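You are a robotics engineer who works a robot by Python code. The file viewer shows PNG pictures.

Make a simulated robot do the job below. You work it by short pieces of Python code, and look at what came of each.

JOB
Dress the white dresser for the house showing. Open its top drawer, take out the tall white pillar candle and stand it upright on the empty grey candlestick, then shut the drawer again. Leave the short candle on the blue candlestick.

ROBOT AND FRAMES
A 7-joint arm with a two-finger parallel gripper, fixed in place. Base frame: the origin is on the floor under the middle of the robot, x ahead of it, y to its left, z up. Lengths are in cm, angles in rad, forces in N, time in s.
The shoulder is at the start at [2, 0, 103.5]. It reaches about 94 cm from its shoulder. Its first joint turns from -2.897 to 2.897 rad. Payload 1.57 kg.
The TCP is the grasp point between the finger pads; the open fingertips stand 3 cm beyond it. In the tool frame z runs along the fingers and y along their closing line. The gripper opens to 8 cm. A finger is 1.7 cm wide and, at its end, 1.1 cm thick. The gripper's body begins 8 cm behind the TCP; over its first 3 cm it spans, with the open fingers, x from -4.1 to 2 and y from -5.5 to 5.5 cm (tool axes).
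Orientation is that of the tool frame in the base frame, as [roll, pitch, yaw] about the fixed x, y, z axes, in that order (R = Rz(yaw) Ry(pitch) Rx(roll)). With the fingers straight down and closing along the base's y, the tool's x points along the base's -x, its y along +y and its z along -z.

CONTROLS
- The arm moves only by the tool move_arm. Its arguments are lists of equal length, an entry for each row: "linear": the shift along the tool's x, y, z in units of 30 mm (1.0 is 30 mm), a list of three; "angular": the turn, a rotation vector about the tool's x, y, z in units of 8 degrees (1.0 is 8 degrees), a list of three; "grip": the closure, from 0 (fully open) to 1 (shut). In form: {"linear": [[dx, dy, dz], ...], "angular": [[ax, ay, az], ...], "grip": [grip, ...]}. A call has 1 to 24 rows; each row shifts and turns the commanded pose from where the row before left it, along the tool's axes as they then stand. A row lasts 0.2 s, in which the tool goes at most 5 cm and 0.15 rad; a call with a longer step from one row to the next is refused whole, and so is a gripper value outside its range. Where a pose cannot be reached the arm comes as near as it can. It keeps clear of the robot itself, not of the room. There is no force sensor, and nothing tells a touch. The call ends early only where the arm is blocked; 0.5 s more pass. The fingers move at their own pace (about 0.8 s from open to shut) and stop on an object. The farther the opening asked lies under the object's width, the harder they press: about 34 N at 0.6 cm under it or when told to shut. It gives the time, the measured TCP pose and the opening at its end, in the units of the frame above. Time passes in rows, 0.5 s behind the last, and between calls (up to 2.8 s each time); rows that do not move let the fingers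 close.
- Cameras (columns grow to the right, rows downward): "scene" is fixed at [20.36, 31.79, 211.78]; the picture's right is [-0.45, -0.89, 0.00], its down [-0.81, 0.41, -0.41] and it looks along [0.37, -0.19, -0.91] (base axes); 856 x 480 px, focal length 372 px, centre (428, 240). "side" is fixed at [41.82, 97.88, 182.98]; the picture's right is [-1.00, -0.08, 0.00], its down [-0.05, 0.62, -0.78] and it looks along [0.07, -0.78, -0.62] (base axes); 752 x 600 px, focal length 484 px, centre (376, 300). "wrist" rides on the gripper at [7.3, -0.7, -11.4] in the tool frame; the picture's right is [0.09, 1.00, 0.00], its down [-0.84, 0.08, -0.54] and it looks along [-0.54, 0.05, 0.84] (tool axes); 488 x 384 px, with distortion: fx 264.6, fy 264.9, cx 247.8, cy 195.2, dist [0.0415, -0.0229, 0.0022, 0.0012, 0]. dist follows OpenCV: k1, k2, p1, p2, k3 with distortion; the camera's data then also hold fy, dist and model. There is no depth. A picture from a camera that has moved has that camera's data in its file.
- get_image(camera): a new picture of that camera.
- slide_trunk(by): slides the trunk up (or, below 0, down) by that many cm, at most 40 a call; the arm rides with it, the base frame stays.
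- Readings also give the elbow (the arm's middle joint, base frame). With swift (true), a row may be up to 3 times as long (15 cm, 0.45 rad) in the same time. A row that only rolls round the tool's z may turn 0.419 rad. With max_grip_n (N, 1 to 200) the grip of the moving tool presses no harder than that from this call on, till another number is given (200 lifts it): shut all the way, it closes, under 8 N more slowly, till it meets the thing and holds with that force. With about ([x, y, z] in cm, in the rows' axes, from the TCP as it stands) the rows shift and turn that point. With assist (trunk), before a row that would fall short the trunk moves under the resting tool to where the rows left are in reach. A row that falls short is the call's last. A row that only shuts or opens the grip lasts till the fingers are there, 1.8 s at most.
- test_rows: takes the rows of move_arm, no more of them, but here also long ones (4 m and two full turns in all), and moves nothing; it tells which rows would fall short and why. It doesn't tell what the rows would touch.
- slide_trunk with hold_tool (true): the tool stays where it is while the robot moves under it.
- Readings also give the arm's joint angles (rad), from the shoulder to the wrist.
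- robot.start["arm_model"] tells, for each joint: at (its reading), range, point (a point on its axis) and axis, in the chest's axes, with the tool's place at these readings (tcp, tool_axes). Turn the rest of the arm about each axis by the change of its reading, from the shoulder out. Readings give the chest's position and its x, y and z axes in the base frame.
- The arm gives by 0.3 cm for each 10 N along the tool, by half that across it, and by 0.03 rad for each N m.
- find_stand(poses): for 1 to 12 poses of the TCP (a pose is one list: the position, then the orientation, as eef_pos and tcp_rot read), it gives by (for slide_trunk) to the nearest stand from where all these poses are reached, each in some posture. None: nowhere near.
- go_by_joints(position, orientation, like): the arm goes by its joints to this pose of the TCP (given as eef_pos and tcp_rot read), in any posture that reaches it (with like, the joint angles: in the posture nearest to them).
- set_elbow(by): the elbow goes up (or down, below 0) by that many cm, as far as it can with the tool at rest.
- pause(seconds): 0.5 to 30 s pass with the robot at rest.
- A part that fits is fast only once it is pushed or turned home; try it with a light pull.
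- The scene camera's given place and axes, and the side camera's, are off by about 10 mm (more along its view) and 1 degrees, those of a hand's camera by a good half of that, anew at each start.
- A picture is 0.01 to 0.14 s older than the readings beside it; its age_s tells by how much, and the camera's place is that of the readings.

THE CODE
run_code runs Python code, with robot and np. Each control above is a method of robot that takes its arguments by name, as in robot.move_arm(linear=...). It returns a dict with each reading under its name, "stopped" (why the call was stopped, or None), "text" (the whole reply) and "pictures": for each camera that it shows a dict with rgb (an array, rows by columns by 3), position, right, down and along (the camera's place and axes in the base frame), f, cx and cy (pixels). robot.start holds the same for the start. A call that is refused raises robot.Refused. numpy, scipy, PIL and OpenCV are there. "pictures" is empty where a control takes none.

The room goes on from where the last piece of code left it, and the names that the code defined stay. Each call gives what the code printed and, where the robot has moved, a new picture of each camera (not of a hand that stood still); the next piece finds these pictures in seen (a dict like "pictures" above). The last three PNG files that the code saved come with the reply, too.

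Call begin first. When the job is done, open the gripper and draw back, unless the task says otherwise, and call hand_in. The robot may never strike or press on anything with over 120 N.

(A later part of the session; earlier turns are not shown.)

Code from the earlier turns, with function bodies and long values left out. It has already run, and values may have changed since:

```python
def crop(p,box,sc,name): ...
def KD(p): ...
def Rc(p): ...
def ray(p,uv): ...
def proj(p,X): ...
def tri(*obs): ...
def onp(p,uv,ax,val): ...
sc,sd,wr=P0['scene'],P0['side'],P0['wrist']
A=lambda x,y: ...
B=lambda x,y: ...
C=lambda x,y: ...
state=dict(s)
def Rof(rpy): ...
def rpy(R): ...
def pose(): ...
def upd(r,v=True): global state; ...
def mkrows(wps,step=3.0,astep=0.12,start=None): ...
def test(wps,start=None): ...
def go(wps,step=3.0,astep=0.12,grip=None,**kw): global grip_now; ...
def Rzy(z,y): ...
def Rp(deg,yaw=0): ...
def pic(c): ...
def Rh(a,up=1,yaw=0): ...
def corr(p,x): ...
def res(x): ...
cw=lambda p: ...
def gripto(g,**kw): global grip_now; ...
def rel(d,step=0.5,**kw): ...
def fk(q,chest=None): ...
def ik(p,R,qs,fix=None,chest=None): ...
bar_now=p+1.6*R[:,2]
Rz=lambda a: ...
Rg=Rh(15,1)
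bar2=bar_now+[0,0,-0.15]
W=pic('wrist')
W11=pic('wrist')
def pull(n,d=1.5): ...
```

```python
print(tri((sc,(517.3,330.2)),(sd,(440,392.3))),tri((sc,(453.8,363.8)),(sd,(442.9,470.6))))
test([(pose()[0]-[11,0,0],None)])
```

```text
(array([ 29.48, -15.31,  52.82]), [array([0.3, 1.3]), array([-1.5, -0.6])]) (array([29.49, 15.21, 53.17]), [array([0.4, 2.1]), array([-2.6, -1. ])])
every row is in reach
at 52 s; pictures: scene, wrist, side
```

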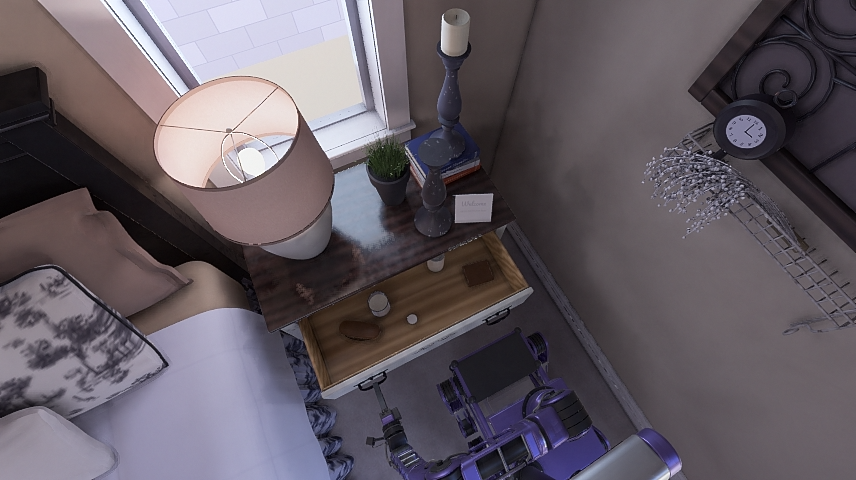

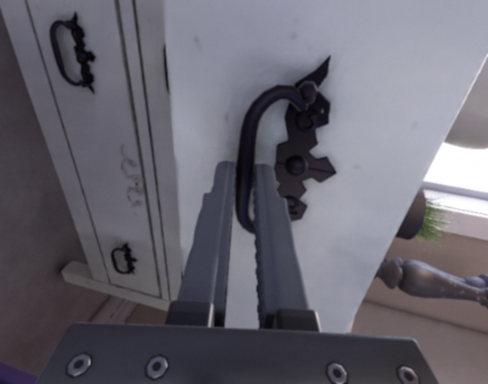

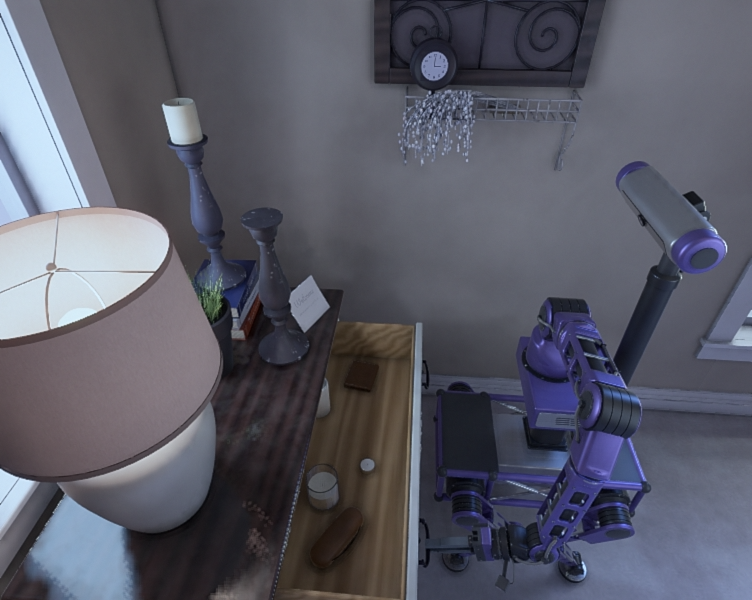

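```python
print(onp(sc,A(400,487),2,86.7),onp(sc,A(320,520),2,86.7))
def pull(n,d=1.0):
  for i in range(n):
    x0=pose()[0][0]
    r=rel([-d,0,0],step=0.34)
    if r['stopped'] or x0-pose()[0][0]<d-0.4 or state['gripper_width']<0.9: print('lag');break
pull(5)
```

```text
[113.69  13.81  86.7 ] [113.61  25.44  86.7 ]
{'t': 53.0, 'eef_pos': [31.17, 45.63, 70.04], 'tcp_rot': [1.826, -0.001, 1.568], 'gripper_width': 1.09, 'joint angles': [-1.576, 1.262, -0.199, 1.681, -1.527, 1.126, -1.789], 'elbow': [2.54, 35.16, 108.59], 'trunk travel left (down, up)': [-2.6, 8.9], 'stopped': None}
{'t': 53.9, 'eef_pos': [30.16, 45.58, 70.14], 'tcp_rot': [1.829, -0.001, 1.566], 'gripper_width': 1.09, 'joint angles': [-1.588, 1.257, -0.188, 1.688, -1.515, 1.136, -1.789], 'elbow': [2.04, 35.31, 108.59], 'trunk travel left (down, up)': [-2.6, 8.9], 'stopped': None}
{'t': 54.8, 'eef_pos': [29.45, 45.62, 70.11], 'tcp_rot': [1.829, -0.001, 1.566], 'gripper_width': 1.09, 'joint angles': [-1.6, 1.255, -0.18, 1.691, -1.503, 1.148, -1.787], 'elbow': [1.38, 35.23, 109.14], 'trunk travel left (down, up)': [-2.6, 8.9], 'stopped': None}
{'t': 55.5, 'eef_pos': [28.38, 45.55, 70.24], 'tcp_rot': [1.829, -0.001, 1.566], 'gripper_width': 1.09, 'joint angles': [-1.613, 1.251, -0.169, 1.696, -1.491, 1.159, -1.787], 'elbow': [1.1, 35.52, 108.73], 'trunk travel left (down, up)': [-2.6, 8.9], 'stopped': None}
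{'t': 56.4, 'eef_pos': [27.86, 45.5, 70.46], 'tcp_rot': [1.814, 0.0, 1.565], 'gripper_width': 1.1, 'joint angles': [-1.625, 1.251, -0.166, 1.696, -1.48, 1.18, -1.785], 'elbow': [0.46, 35.41, 108.87], 'trunk travel left (down, up)': [-2.6, 8.9], 'stopped': None}
lag
at 56 s; pictures: scene, wrist, side
```

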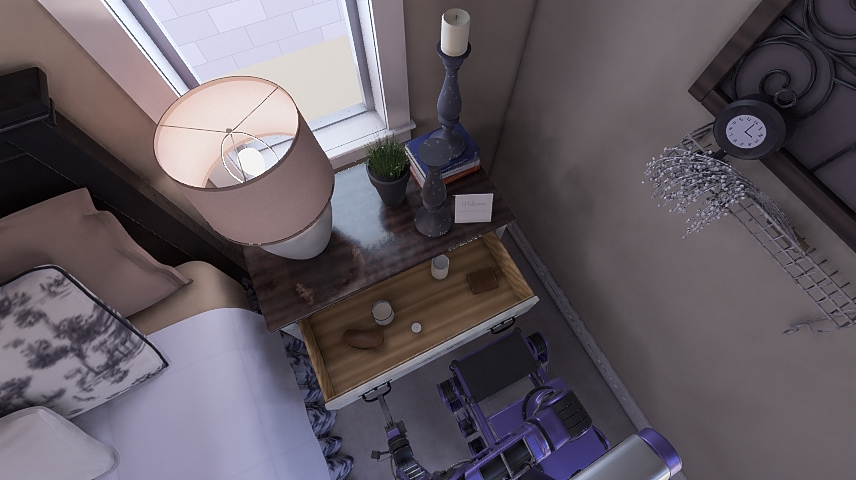

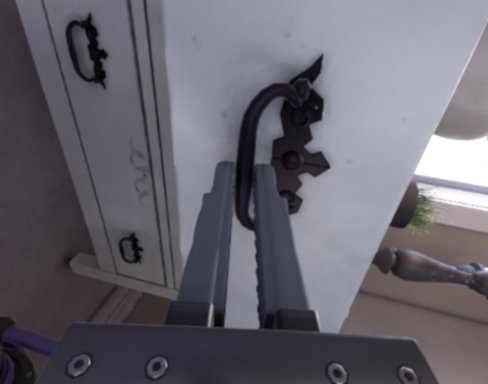

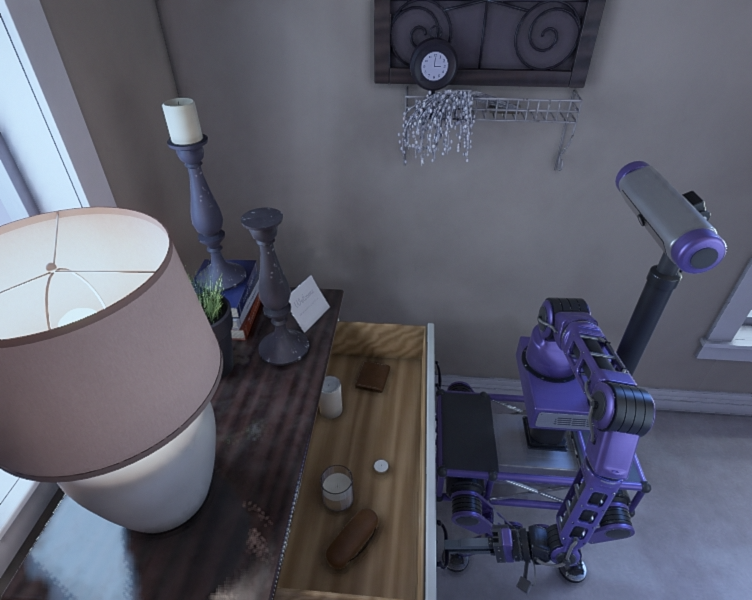

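```python
rel([0.4,0,0],step=0.4)
gripto(0.66)
p,R=pose(); print('tcp',p)
r=go([(p-3.5*R[:,2],None)],step=0.7);print(r['text'])
W12=pic('wrist')
crop(seen['scene'],(370,220,510,340),8,'a.png');crop(seen['side'],(290,330,410,450),8,'b.png')
```

```text
{'t': 56.9, 'eef_pos': [27.86, 45.5, 70.45], 'tcp_rot': [1.812, 0.0, 1.565], 'gripper_width': 1.09, 'joint angles': [-1.625, 1.253, -0.166, 1.695, -1.48, 1.182, -1.785], 'elbow': [0.79, 35.06, 108.99], 'trunk travel left (down, up)': [-2.6, 8.9], 'stopped': None}
{'t': 57.7, 'eef_pos': [27.32, 45.67, 69.99], 'tcp_rot': [1.832, -0.001, 1.565], 'gripper_width': 2.69, 'joint angles': [-1.625, 1.251, -0.157, 1.693, -1.475, 1.171, -1.791], 'elbow': [0.74, 35.29, 109.06], 'trunk travel left (down, up)': [-2.6, 8.9], 'stopped': None}
tcp [27.32 45.67 69.99]
{'t': 59.2, 'eef_pos': [24.0, 45.62, 70.93], 'tcp_rot': [1.832, -0.001, 1.565], 'gripper_width': 2.69, 'joint angles': [-1.67, 1.222, -0.122, 1.719, -1.428, 1.216, -1.796], 'elbow': [-0.99, 34.97, 110.01], 'trunk travel left (down, up)': [-1.8, 9.7], 'stopped': None}
t: 59.2
eef_pos: [24.0, 45.62, 70.93]
tcp_rot: [1.832, -0.001, 1.565]
gripper_width: 2.69
joint angles: [-1.67, 1.222, -0.122, 1.719, -1.428, 1.216, -1.796]
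elbow: [-0.99, 34.97, 110.01]
joints allow a turn about the tool's z of: [2.793, -1.222]
trunk travel left (down, up): [-1.8, 9.7]
chest position: [0.03, 0.02, 101.02]
chest axes: [[1.0, 0.0, 0.0], [0.0, 1.0, 0.0], [0.0, 0.0, 1.0]]
at 59 s; pictures: scene, wrist, side, a.png, b.png
```

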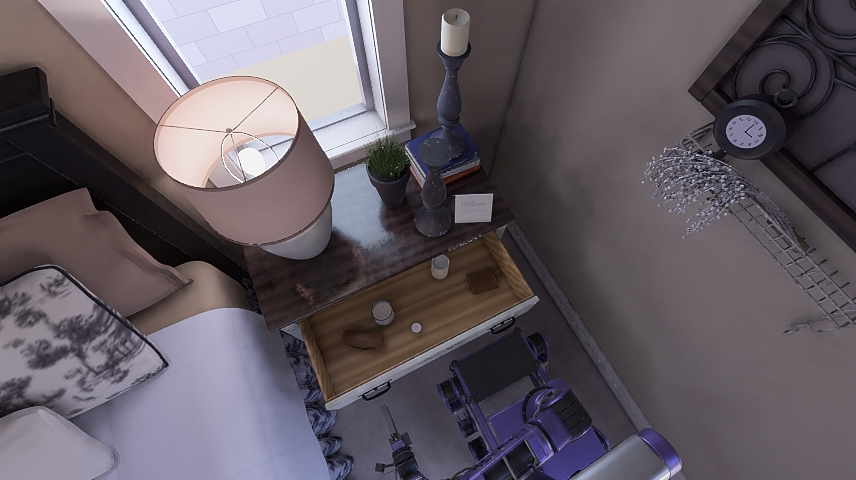

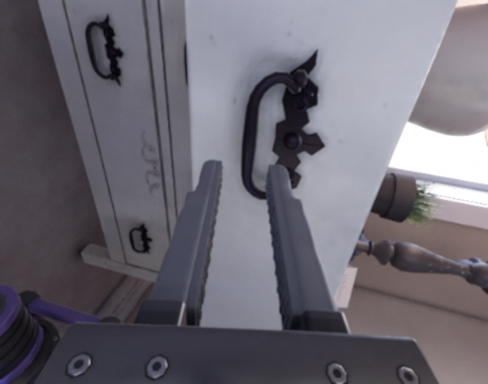

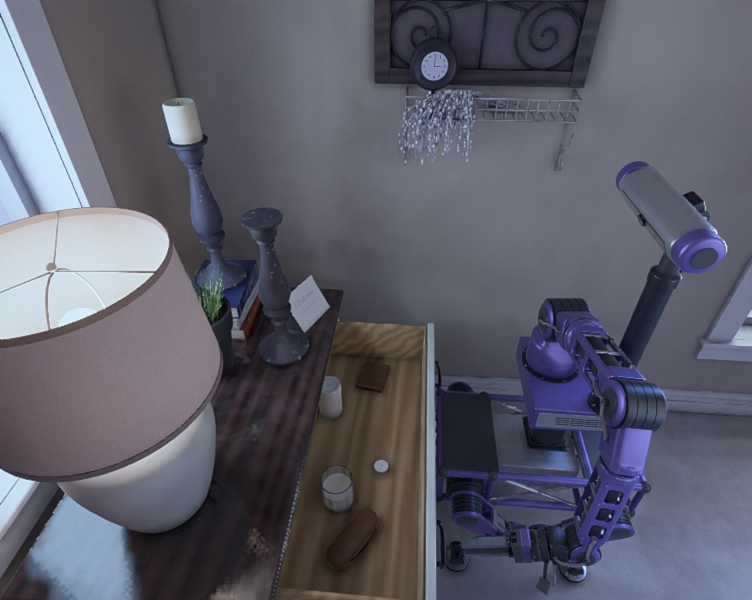

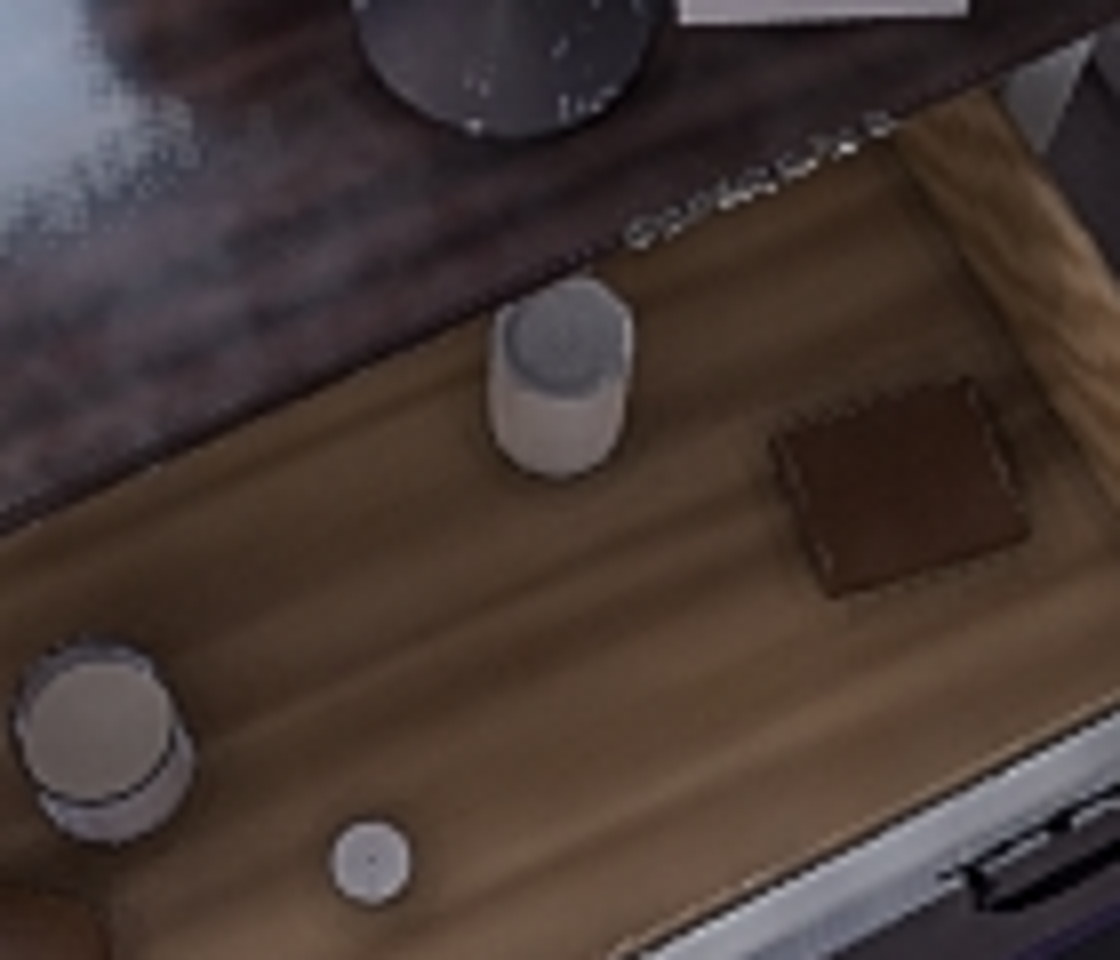

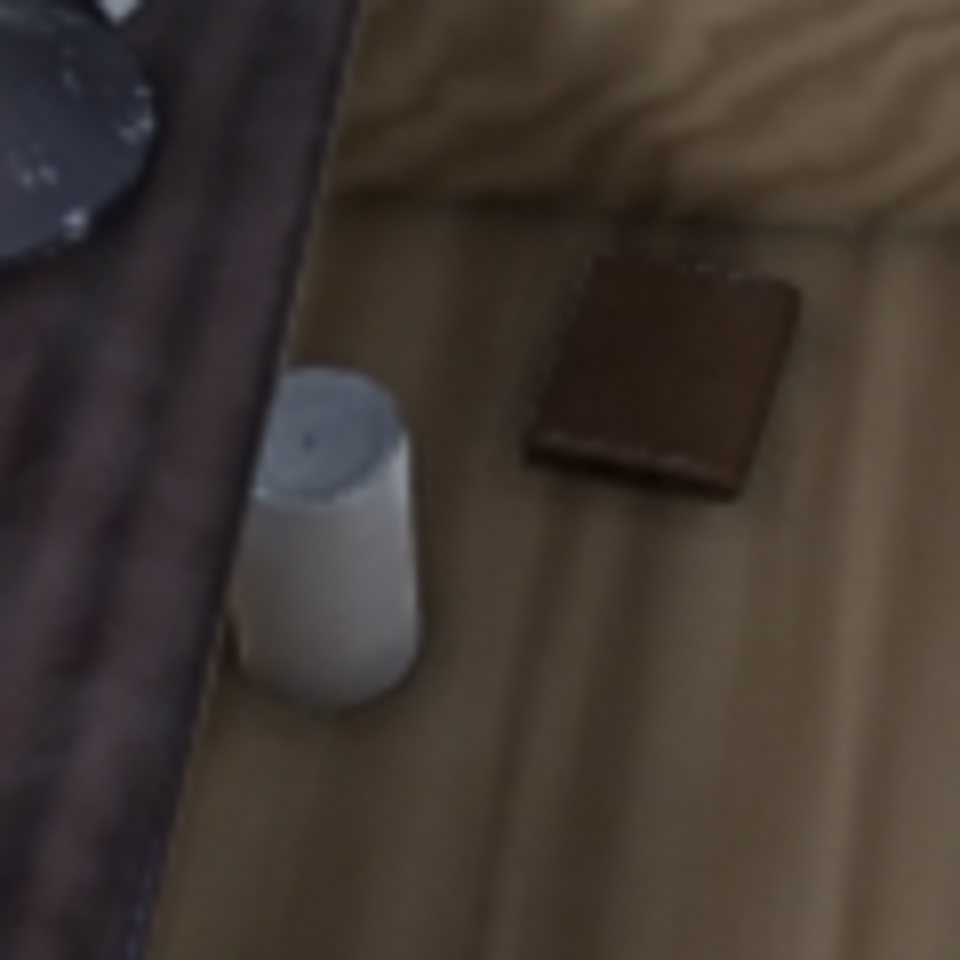

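```python
wp=[([23,46,80],Rh(25,1)),([27,46,92],Rh(45,1)),([35,38,104],Rh(60,1))]
test(wp)
for th in (55,60,65):
  for tr in (103.5,109):
    ch=[0,0,tr]
    for P in ([63.5,4,71.5],[45,4,100],[76.5,1,135],[76.5,1,139]):
        q,e=ik(np.array(P),Rp(th),np.array([0,0.5,0,1.4,0,0.1,0]),{2:0},ch);print(th,tr,P,q,round(e,2),fk(q,ch)[2][3])
```

```text
every row is in reach
55 103.5 [63.5, 4, 71.5] [-0.09  1.06 -0.    1.9   0.11 -0.77 -0.03] 0.0 [ 34.96   3.06 118.09]
55 103.5 [45, 4, 100] [-0.16 -0.04 -0.    2.57  0.39 -0.35 -0.28] 0.41 [  4.09   0.34 139.62]
55 103.5 [76.5, 1, 135] [-0.02  0.8  -0.    0.2  -0.02  1.18  0.02] 0.13 [ 30.37   0.5  125.95]
55 103.5 [76.5, 1, 139] [-0.02  0.76 -0.    0.2  -0.02  1.17  0.02] 2.2 [ 29.47   0.49 127.04]
55 109 [63.5, 4, 71.5] [-0.09  1.2  -0.    1.8   0.1  -0.82 -0.02] 0.0 [ 36.74   3.22 118.58]
55 109 [45, 4, 100] [-0.16  0.15 -0.    2.57  0.28 -0.52 -0.15] 1.67 [ 10.88   1.47 144.04]
55 109 [76.5, 1, 135] [-0.02  0.57 -0.    0.8  -0.02  0.81  0.02] 0.0 [ 24.52   0.4  137.31]
55 109 [76.5, 1, 139] [-0.02  0.67 -0.    0.49 -0.02  1.01  0.02] 0.0 [ 27.28   0.45 134.88]
60 103.5 [63.5, 4, 71.5] [-0.09  1.09 -0.    1.91  0.1  -0.9  -0.02] 0.0 [ 35.47   3.18 116.87]
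60 103.5 [45, 4, 100] [-0.17 -0.01 -0.    2.57  0.35 -0.45 -0.23] 1.74 [  5.3    0.57 139.52]
60 103.5 [76.5, 1, 135] [-0.02  0.6  -0.    0.64 -0.02  0.86  0.02] 0.0 [ 25.18   0.42 131.28]
60 103.5 [76.5, 1, 139] [-0.02  0.77 -0.    0.2  -0.02  1.11  0.02] 0.68 [ 29.6    0.5  126.89]
60 109 [63.5, 4, 71.5] [-0.09  1.24 -0.    1.8   0.1  -0.95 -0.01] 0.0 [ 37.07   3.34 117.23]
60 109 [45, 4, 100] [-0.18  0.2  -0.    2.57  0.27 -0.64 -0.12] 2.84 [ 12.53   1.87 143.56]
60 109 [76.5, 1, 135] [-0.02  0.51 -0.    0.95 -0.03  0.64  0.03] 0.0 [ 22.65   0.37 138.7 ]
60 109 [76.5, 1, 139] [-0.02  0.56 -0.    0.74 -0.02  0.79  0.02] 0.0 [ 24.2    0.4  137.57]
65 103.5 [63.5, 4, 71.5] [-0.1   1.13 -0.    1.91  0.1  -1.03 -0.01] 0.0 [ 35.99   3.3  115.46]
65 103.5 [45, 4, 100] [-0.18  0.04 -0.    2.57  0.33 -0.57 -0.19] 2.99 [  6.83   0.89 139.34]
65 103.5 [76.5, 1, 135] [-0.02  0.51 -0.    0.83 -0.03  0.67  0.03] 0.0 [ 22.84   0.38 133.07]
65 103.5 [76.5, 1, 139] [-0.02  0.61 -0.    0.53 -0.02  0.86  0.02] 0.0 [ 25.68   0.44 130.85]
65 109 [63.5, 4, 71.5] [-0.1   1.28 -0.    1.8   0.1  -1.07 -0.01] 0.0 [ 37.38   3.44 115.72]
65 109 [45, 4, 100] [-0.19  0.26 -0.    2.57  0.26 -0.78 -0.1 ] 3.86 [ 14.61   2.41 142.82]
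65 109 [76.5, 1, 135] [-0.02  0.46 -0.    1.07 -0.04  0.47  0.04] 0.0 [ 21.27   0.36 139.62]
65 109 [76.5, 1, 139] [-0.02  0.49 -0.    0.91 -0.03  0.61  0.03] 0.0 [ 22.24   0.37 138.99]
at 59 s; pictures: scene, wrist, side
```

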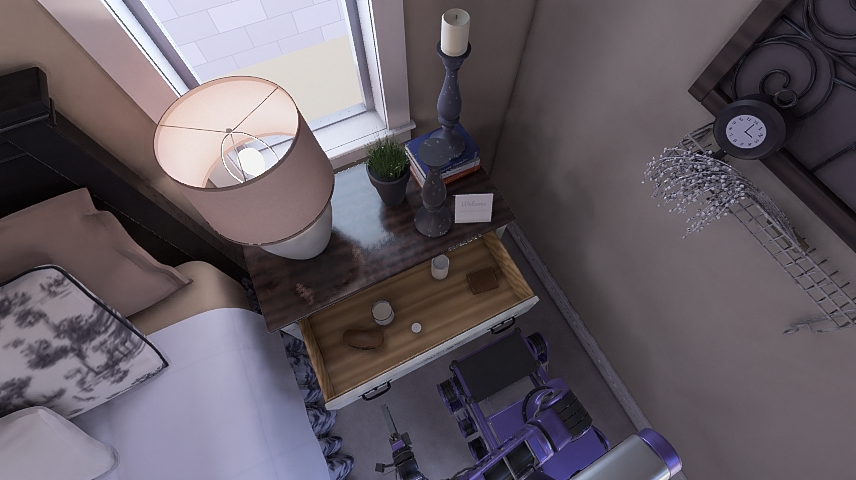

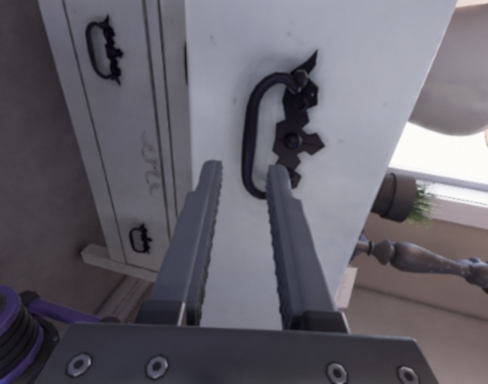

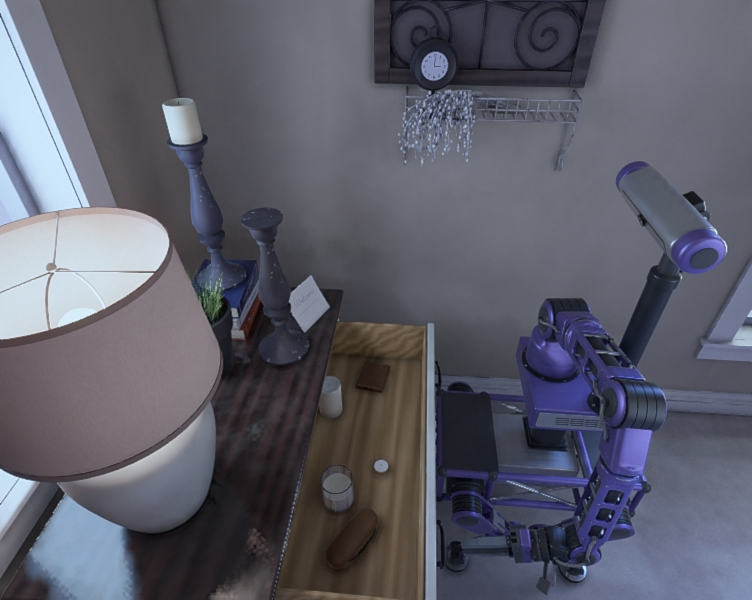

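```python
r=go(wp,step=2.0,astep=0.1);print(r['text'])
W13=pic('wrist')
qn=np.array(state['joint angles'])
qt,e=ik(np.array([48,10,104]),Rp(35),np.array([0,0.5,0,1.4,0,0.1,0]),{2:0});print(qt,e)
for t in np.linspace(0,1,9):
    a,b,c=fk(qn+(qt-qn)*t);print(a,c[3],c[5])
```

```text
{'t': 63.9, 'eef_pos': [35.05, 38.11, 104.05], 'tcp_rot': [2.618, 0.001, 1.568], 'gripper_width': 2.69, 'joint angles': [-0.019, 0.529, 1.37, 1.806, -1.093, 1.293, -3.011], 'elbow': [20.89, 3.99, 131.09], 'trunk travel left (down, up)': [-1.8, 9.7], 'stopped': None}
t: 63.9
eef_pos: [35.05, 38.11, 104.05]
tcp_rot: [2.618, 0.001, 1.568]
gripper_width: 2.69
joint angles: [-0.019, 0.529, 1.37, 1.806, -1.093, 1.293, -3.011]
elbow: [20.89, 3.99, 131.09]
joints allow a turn about the tool's z of: [6.283, 0.0]
trunk travel left (down, up): [-1.8, 9.7]
chest position: [0.08, -0.05, 100.23]
chest axes: [[1.0, 0.0, 0.0002], [0.0, 1.0, -0.0001], [-0.0002, 0.0001, 1.0]]
[-0.3  -0.04  0.    2.12 -0.36  0.5   0.56] 1.1002362354827532e-06
[ 35.09  38.06 103.94] [ 20.8    3.83 130.94] [ 23.81  38.07 123.41]
[ 36.48  35.67 101.16] [ 18.97   4.21 131.94] [ 25.88  36.92 120.97]
[38.11 32.78 99.28] [ 17.06   4.37 132.86] [ 28.11  34.91 119.33]
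[39.88 29.57 98.29] [ 15.08   4.29 133.71] [ 30.32  32.11 118.49]
[41.71 26.12 98.13] [ 13.02   3.99 134.48] [ 32.3   28.65 118.41]
[43.52 22.48 98.72] [ 10.89   3.46 135.14] [ 33.89  24.6  118.95]
[45.24 18.63 99.99] [  8.7    2.72 135.69] [ 34.94  20.07 119.94]
[ 46.77  14.5  101.8 ] [  6.46   1.75 136.1 ] [ 35.36  15.17 121.18]
[ 48.  10. 104.] [  4.18   0.59 136.34] [ 35.09  10.   122.43]
at 64 s; pictures: scene, wrist, side
```

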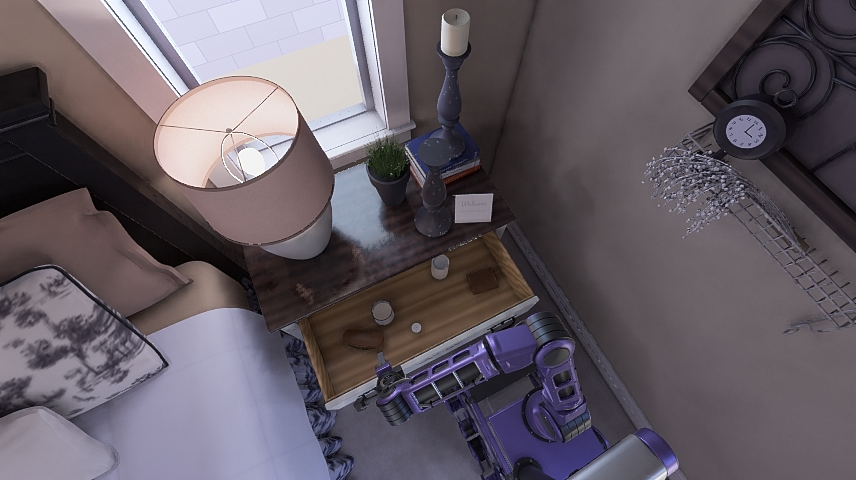

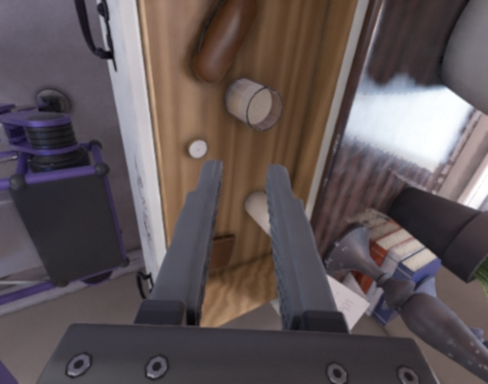

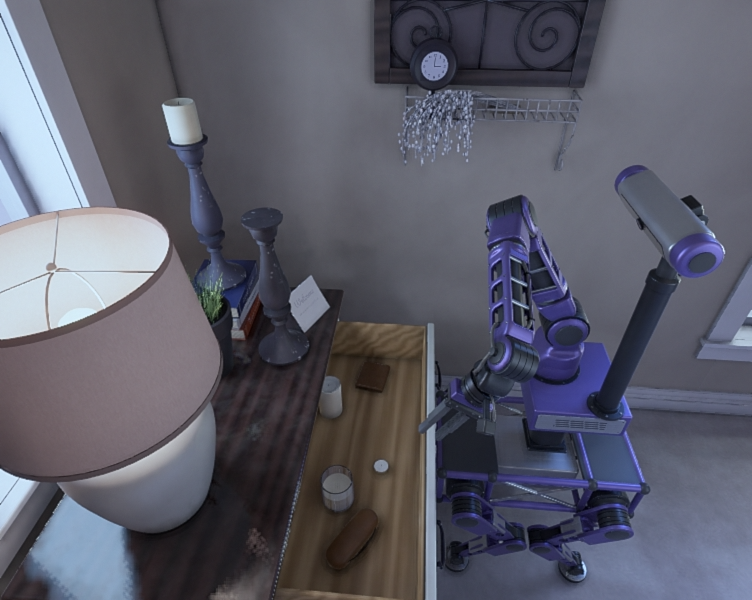

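```python
Pt=np.array([51,5,103.]);qt,e=ik(Pt,Rp(30),np.array([0,0.5,0,1.4,0,0.1,0]),{2:0});print(qt,e)
r=upd(robot.go_by_joints(position=Pt.tolist(),orientation=rpy(Rp(30)),like=qt.tolist()));print(r['text'])
gripto(0.0)
W14=pic('wrist');crop(W14,(0,0,488,384),2.4,'a.png')
```

```text
[-0.13  0.05  0.    2.01 -0.13  0.56  0.22] 4.369232306138752e-07
{'t': 68.2, 'eef_pos': [51.04, 4.92, 103.11], 'tcp_rot': [-3.141, 0.529, -3.137], 'gripper_width': 2.69, 'joint angles': [0.049, 0.054, 0.188, 2.014, -0.148, 0.557, 0.239], 'elbow': [7.46, 0.62, 136.06], 'trunk travel left (down, up)': [-1.8, 9.7], 'stopped': None}
t: 68.2
eef_pos: [51.04, 4.92, 103.11]
tcp_rot: [-3.141, 0.529, -3.137]
gripper_width: 2.69
joint angles: [0.049, 0.054, 0.188, 2.014, -0.148, 0.557, 0.239]
elbow: [7.46, 0.62, 136.06]
trunk travel left (down, up): [-1.8, 9.7]
chest position: [0.0, -0.03, 100.21]
chest axes: [[1.0, 0.0, 0.0001], [0.0, 1.0, 0.0], [-0.0001, 0.0, 1.0]]
{'t': 69.1, 'eef_pos': [51.11, 5.1, 103.09], 'tcp_rot': [3.141, 0.527, -3.139], 'gripper_width': 7.99, 'joint angles': [0.049, 0.056, 0.188, 2.011, -0.147, 0.559, 0.237], 'elbow': [7.53, 0.29, 135.78], 'trunk travel left (down, up)': [-1.7, 9.8], 'stopped': None}
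at 69 s; pictures: scene, wrist, side, a.png
```

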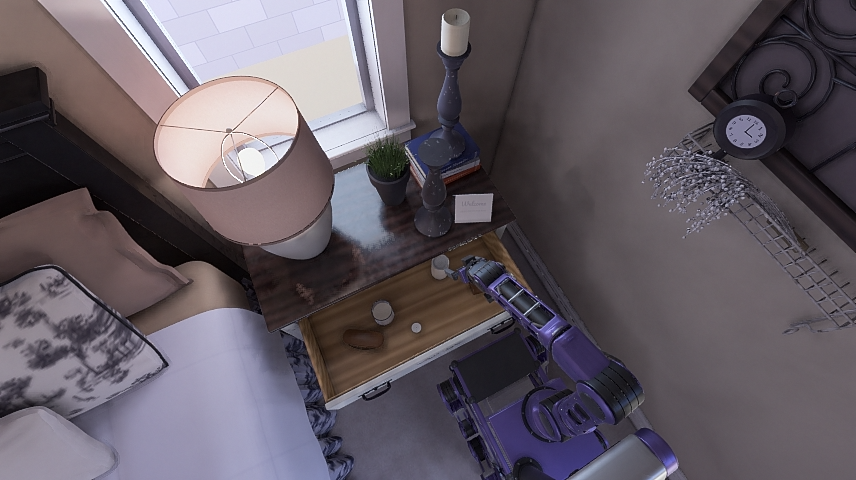

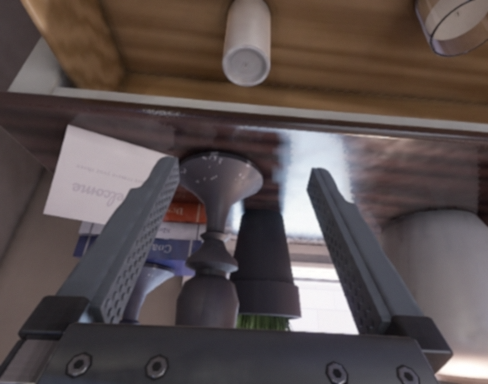

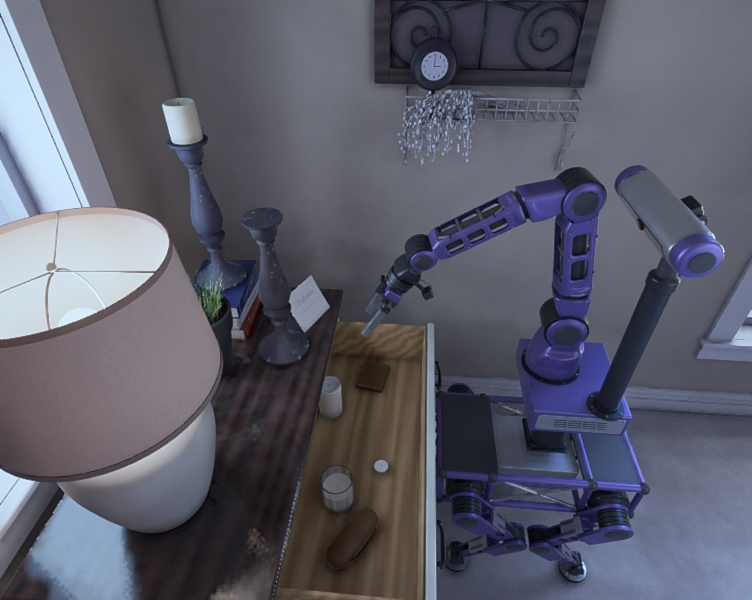

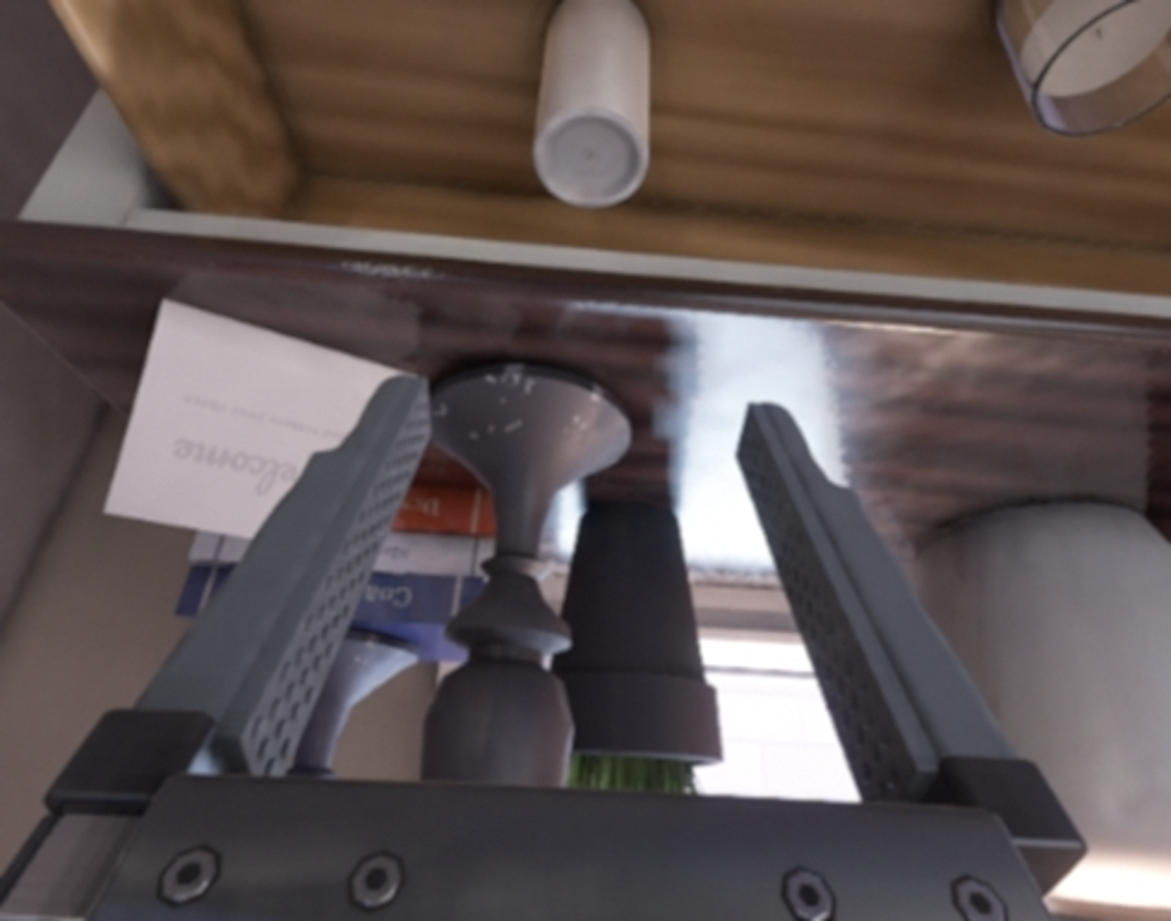

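```python
r=upd(robot.slide_trunk(by=4));print(r['chest position'])
go([([54,3,125],Rp(35)),([58,1,137],Rp(35))]); W15=pic('wrist')
go([([60,12,142],Rp(25,-20))]); W16=pic('wrist')
crop(W15,(0,0,488,384),2.4,'a.png');crop(W16,(0,0,488,384),2.4,'b.png')
```

```text
{'t': 70.2, 'eef_pos': [51.12, 4.87, 107.04], 'tcp_rot': [3.141, 0.527, -3.139], 'gripper_width': 7.99, 'joint angles': [0.072, 0.056, 0.211, 2.011, -0.15, 0.56, 0.239], 'elbow': [7.63, 0.57, 139.92], 'trunk travel left (down, up)': [-5.7, 5.8], 'stopped': None}
[0.02, -0.07, 104.16]
{'t': 73.0, 'eef_pos': [57.91, 1.1, 136.97], 'tcp_rot': [-3.137, 0.606, 3.14], 'gripper_width': 7.99, 'joint angles': [0.087, 0.255, 0.169, 0.906, -0.084, 1.379, 0.058], 'elbow': [14.69, -0.37, 138.36], 'trunk travel left (down, up)': [-5.7, 5.8], 'stopped': None}
{'t': 74.2, 'eef_pos': [58.62, 6.08, 139.28], 'tcp_rot': [3.135, 0.531, 2.983], 'gripper_width': 7.99, 'joint angles': [-0.147, 0.571, 0.112, 0.271, -0.251, 1.792, 0.262], 'elbow': [24.34, 4.07, 132.88], 'trunk travel left (down, up)': [-5.7, 5.8], 'stopped': None}
at 74 s; pictures: scene, wrist, side, a.png, b.png
```

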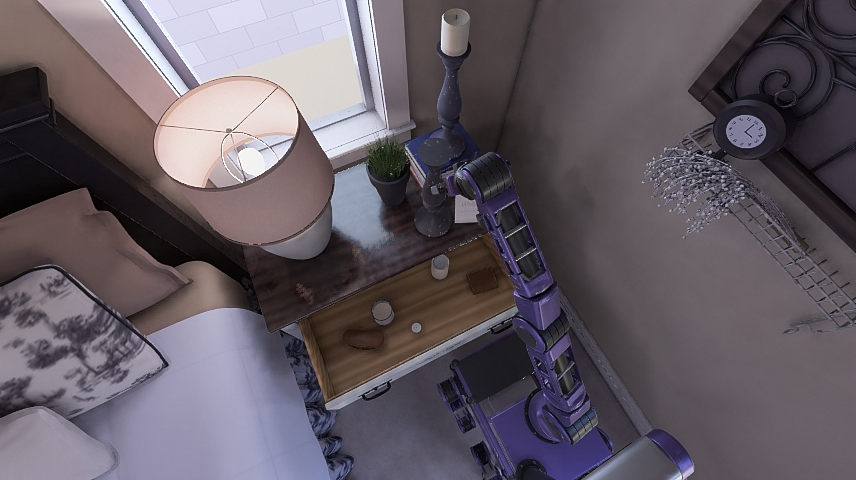

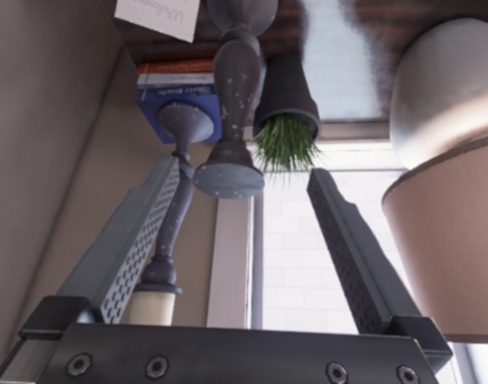

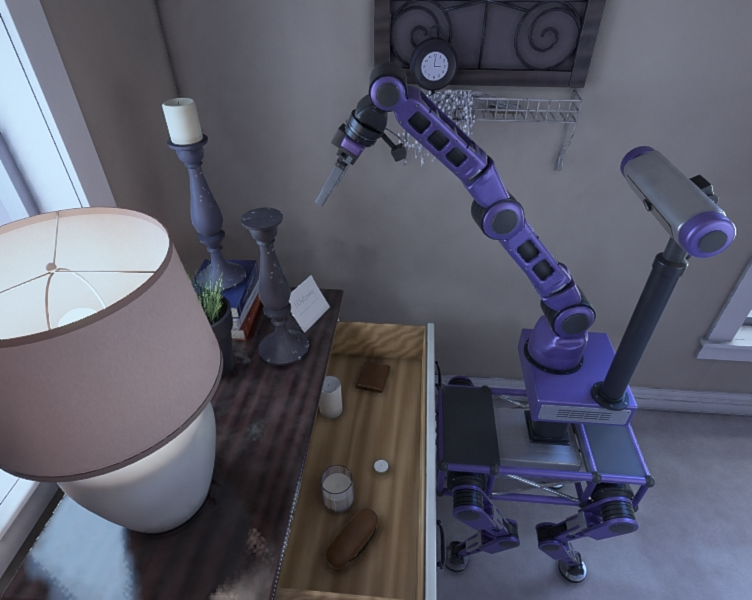

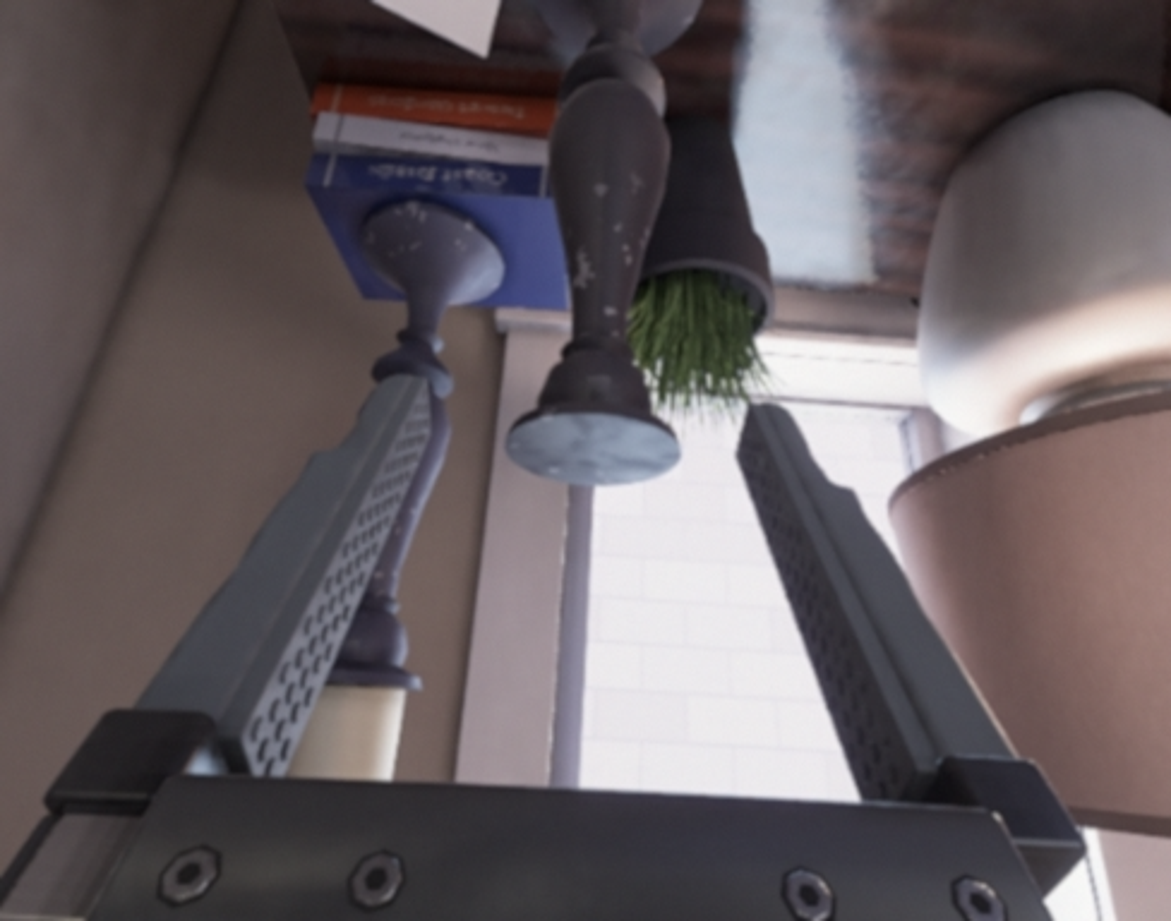

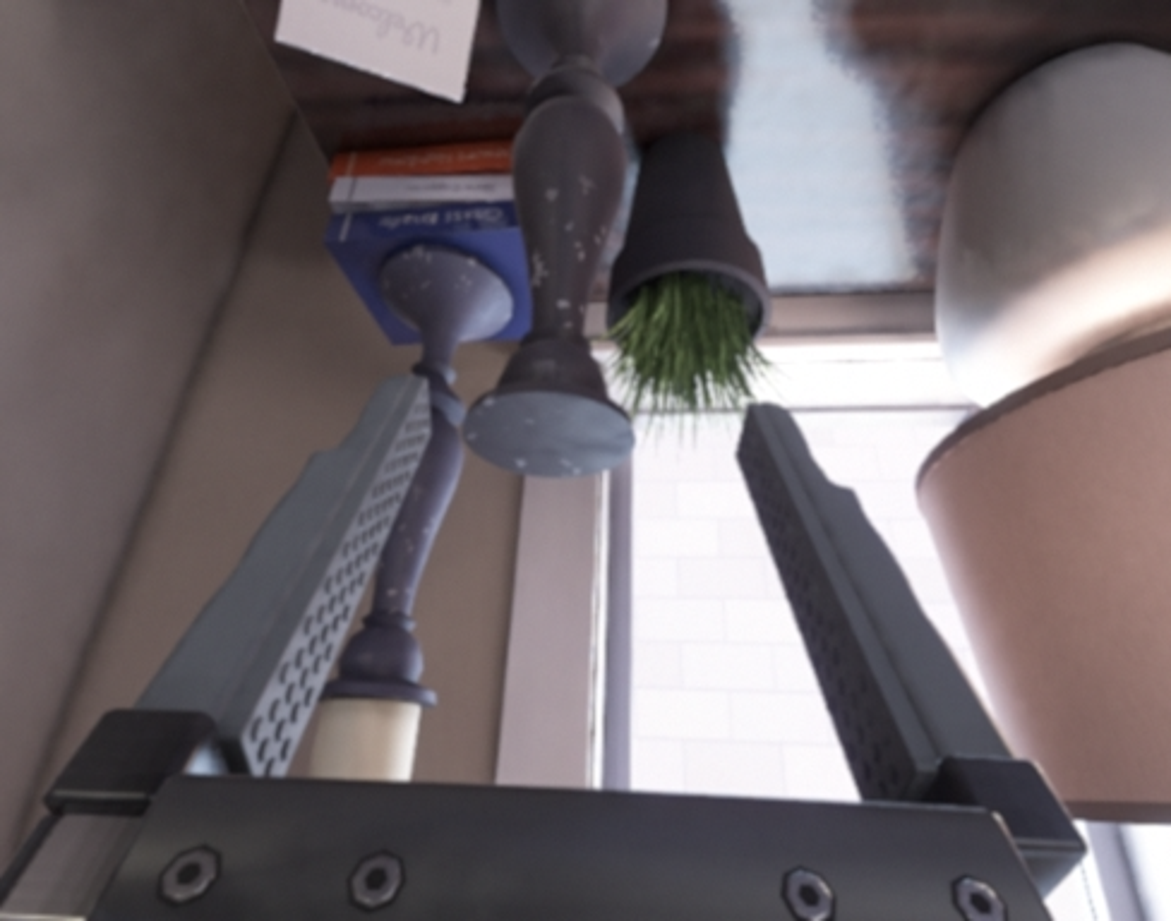

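```python
print(state['text'])
go([([63,2,135],Rp(52))]); 
go([([65,1,133],Rp(55))]);W17=pic('wrist')
go([([63,-7,134],Rp(45,22))]); W18=pic('wrist')
crop(W17,(0,0,488,384),2.4,'a.png');crop(W18,(0,0,488,384),2.4,'b.png')
```

```text
t: 74.2
eef_pos: [58.62, 6.08, 139.28]
tcp_rot: [3.135, 0.531, 2.983]
gripper_width: 7.99
joint angles: [-0.147, 0.571, 0.112, 0.271, -0.251, 1.792, 0.262]
elbow: [24.34, 4.07, 132.88]
out of reach, approached as far as the arm can: row 3 (row 3: the arm is stretched; short by 1.8 cm and 0.052 rad)
joints allow a turn about the tool's z of: [2.793, -3.316]
trunk travel left (down, up): [-5.7, 5.8]
chest position: [0.01, -0.08, 104.21]
chest axes: [[1.0, 0.0, 0.0002], [0.0, 1.0, 0.0001], [-0.0002, -0.0001, 1.0]]
{'t': 75.5, 'eef_pos': [63.19, 1.81, 134.95], 'tcp_rot': [3.141, 0.907, 3.135], 'gripper_width': 7.99, 'joint angles': [0.066, 0.173, 0.14, 1.22, -0.099, 0.845, 0.096], 'elbow': [11.71, 0.02, 139.06], 'trunk travel left (down, up)': [-5.7, 5.8], 'stopped': None}
{'t': 76.2, 'eef_pos': [64.83, 1.13, 133.09], 'tcp_rot': [3.134, 0.961, 3.138], 'gripper_width': 7.99, 'joint angles': [0.091, 0.182, 0.138, 1.293, -0.068, 0.71, 0.059], 'elbow': [11.95, -0.36, 139.08], 'trunk travel left (down, up)': [-5.7, 5.8], 'stopped': None}
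{'t': 77.4, 'eef_pos': [63.25, -6.86, 133.93], 'tcp_rot': [-3.134, 0.782, -2.752], 'gripper_width': 7.99, 'joint angles': [0.41, 0.349, 0.229, 0.951, 0.36, 1.194, -0.627], 'elbow': [16.75, -5.31, 136.95], 'trunk travel left (down, up)': [-5.7, 5.8], 'stopped': None}
at 77 s; pictures: scene, wrist, side, a.png, b.png
```

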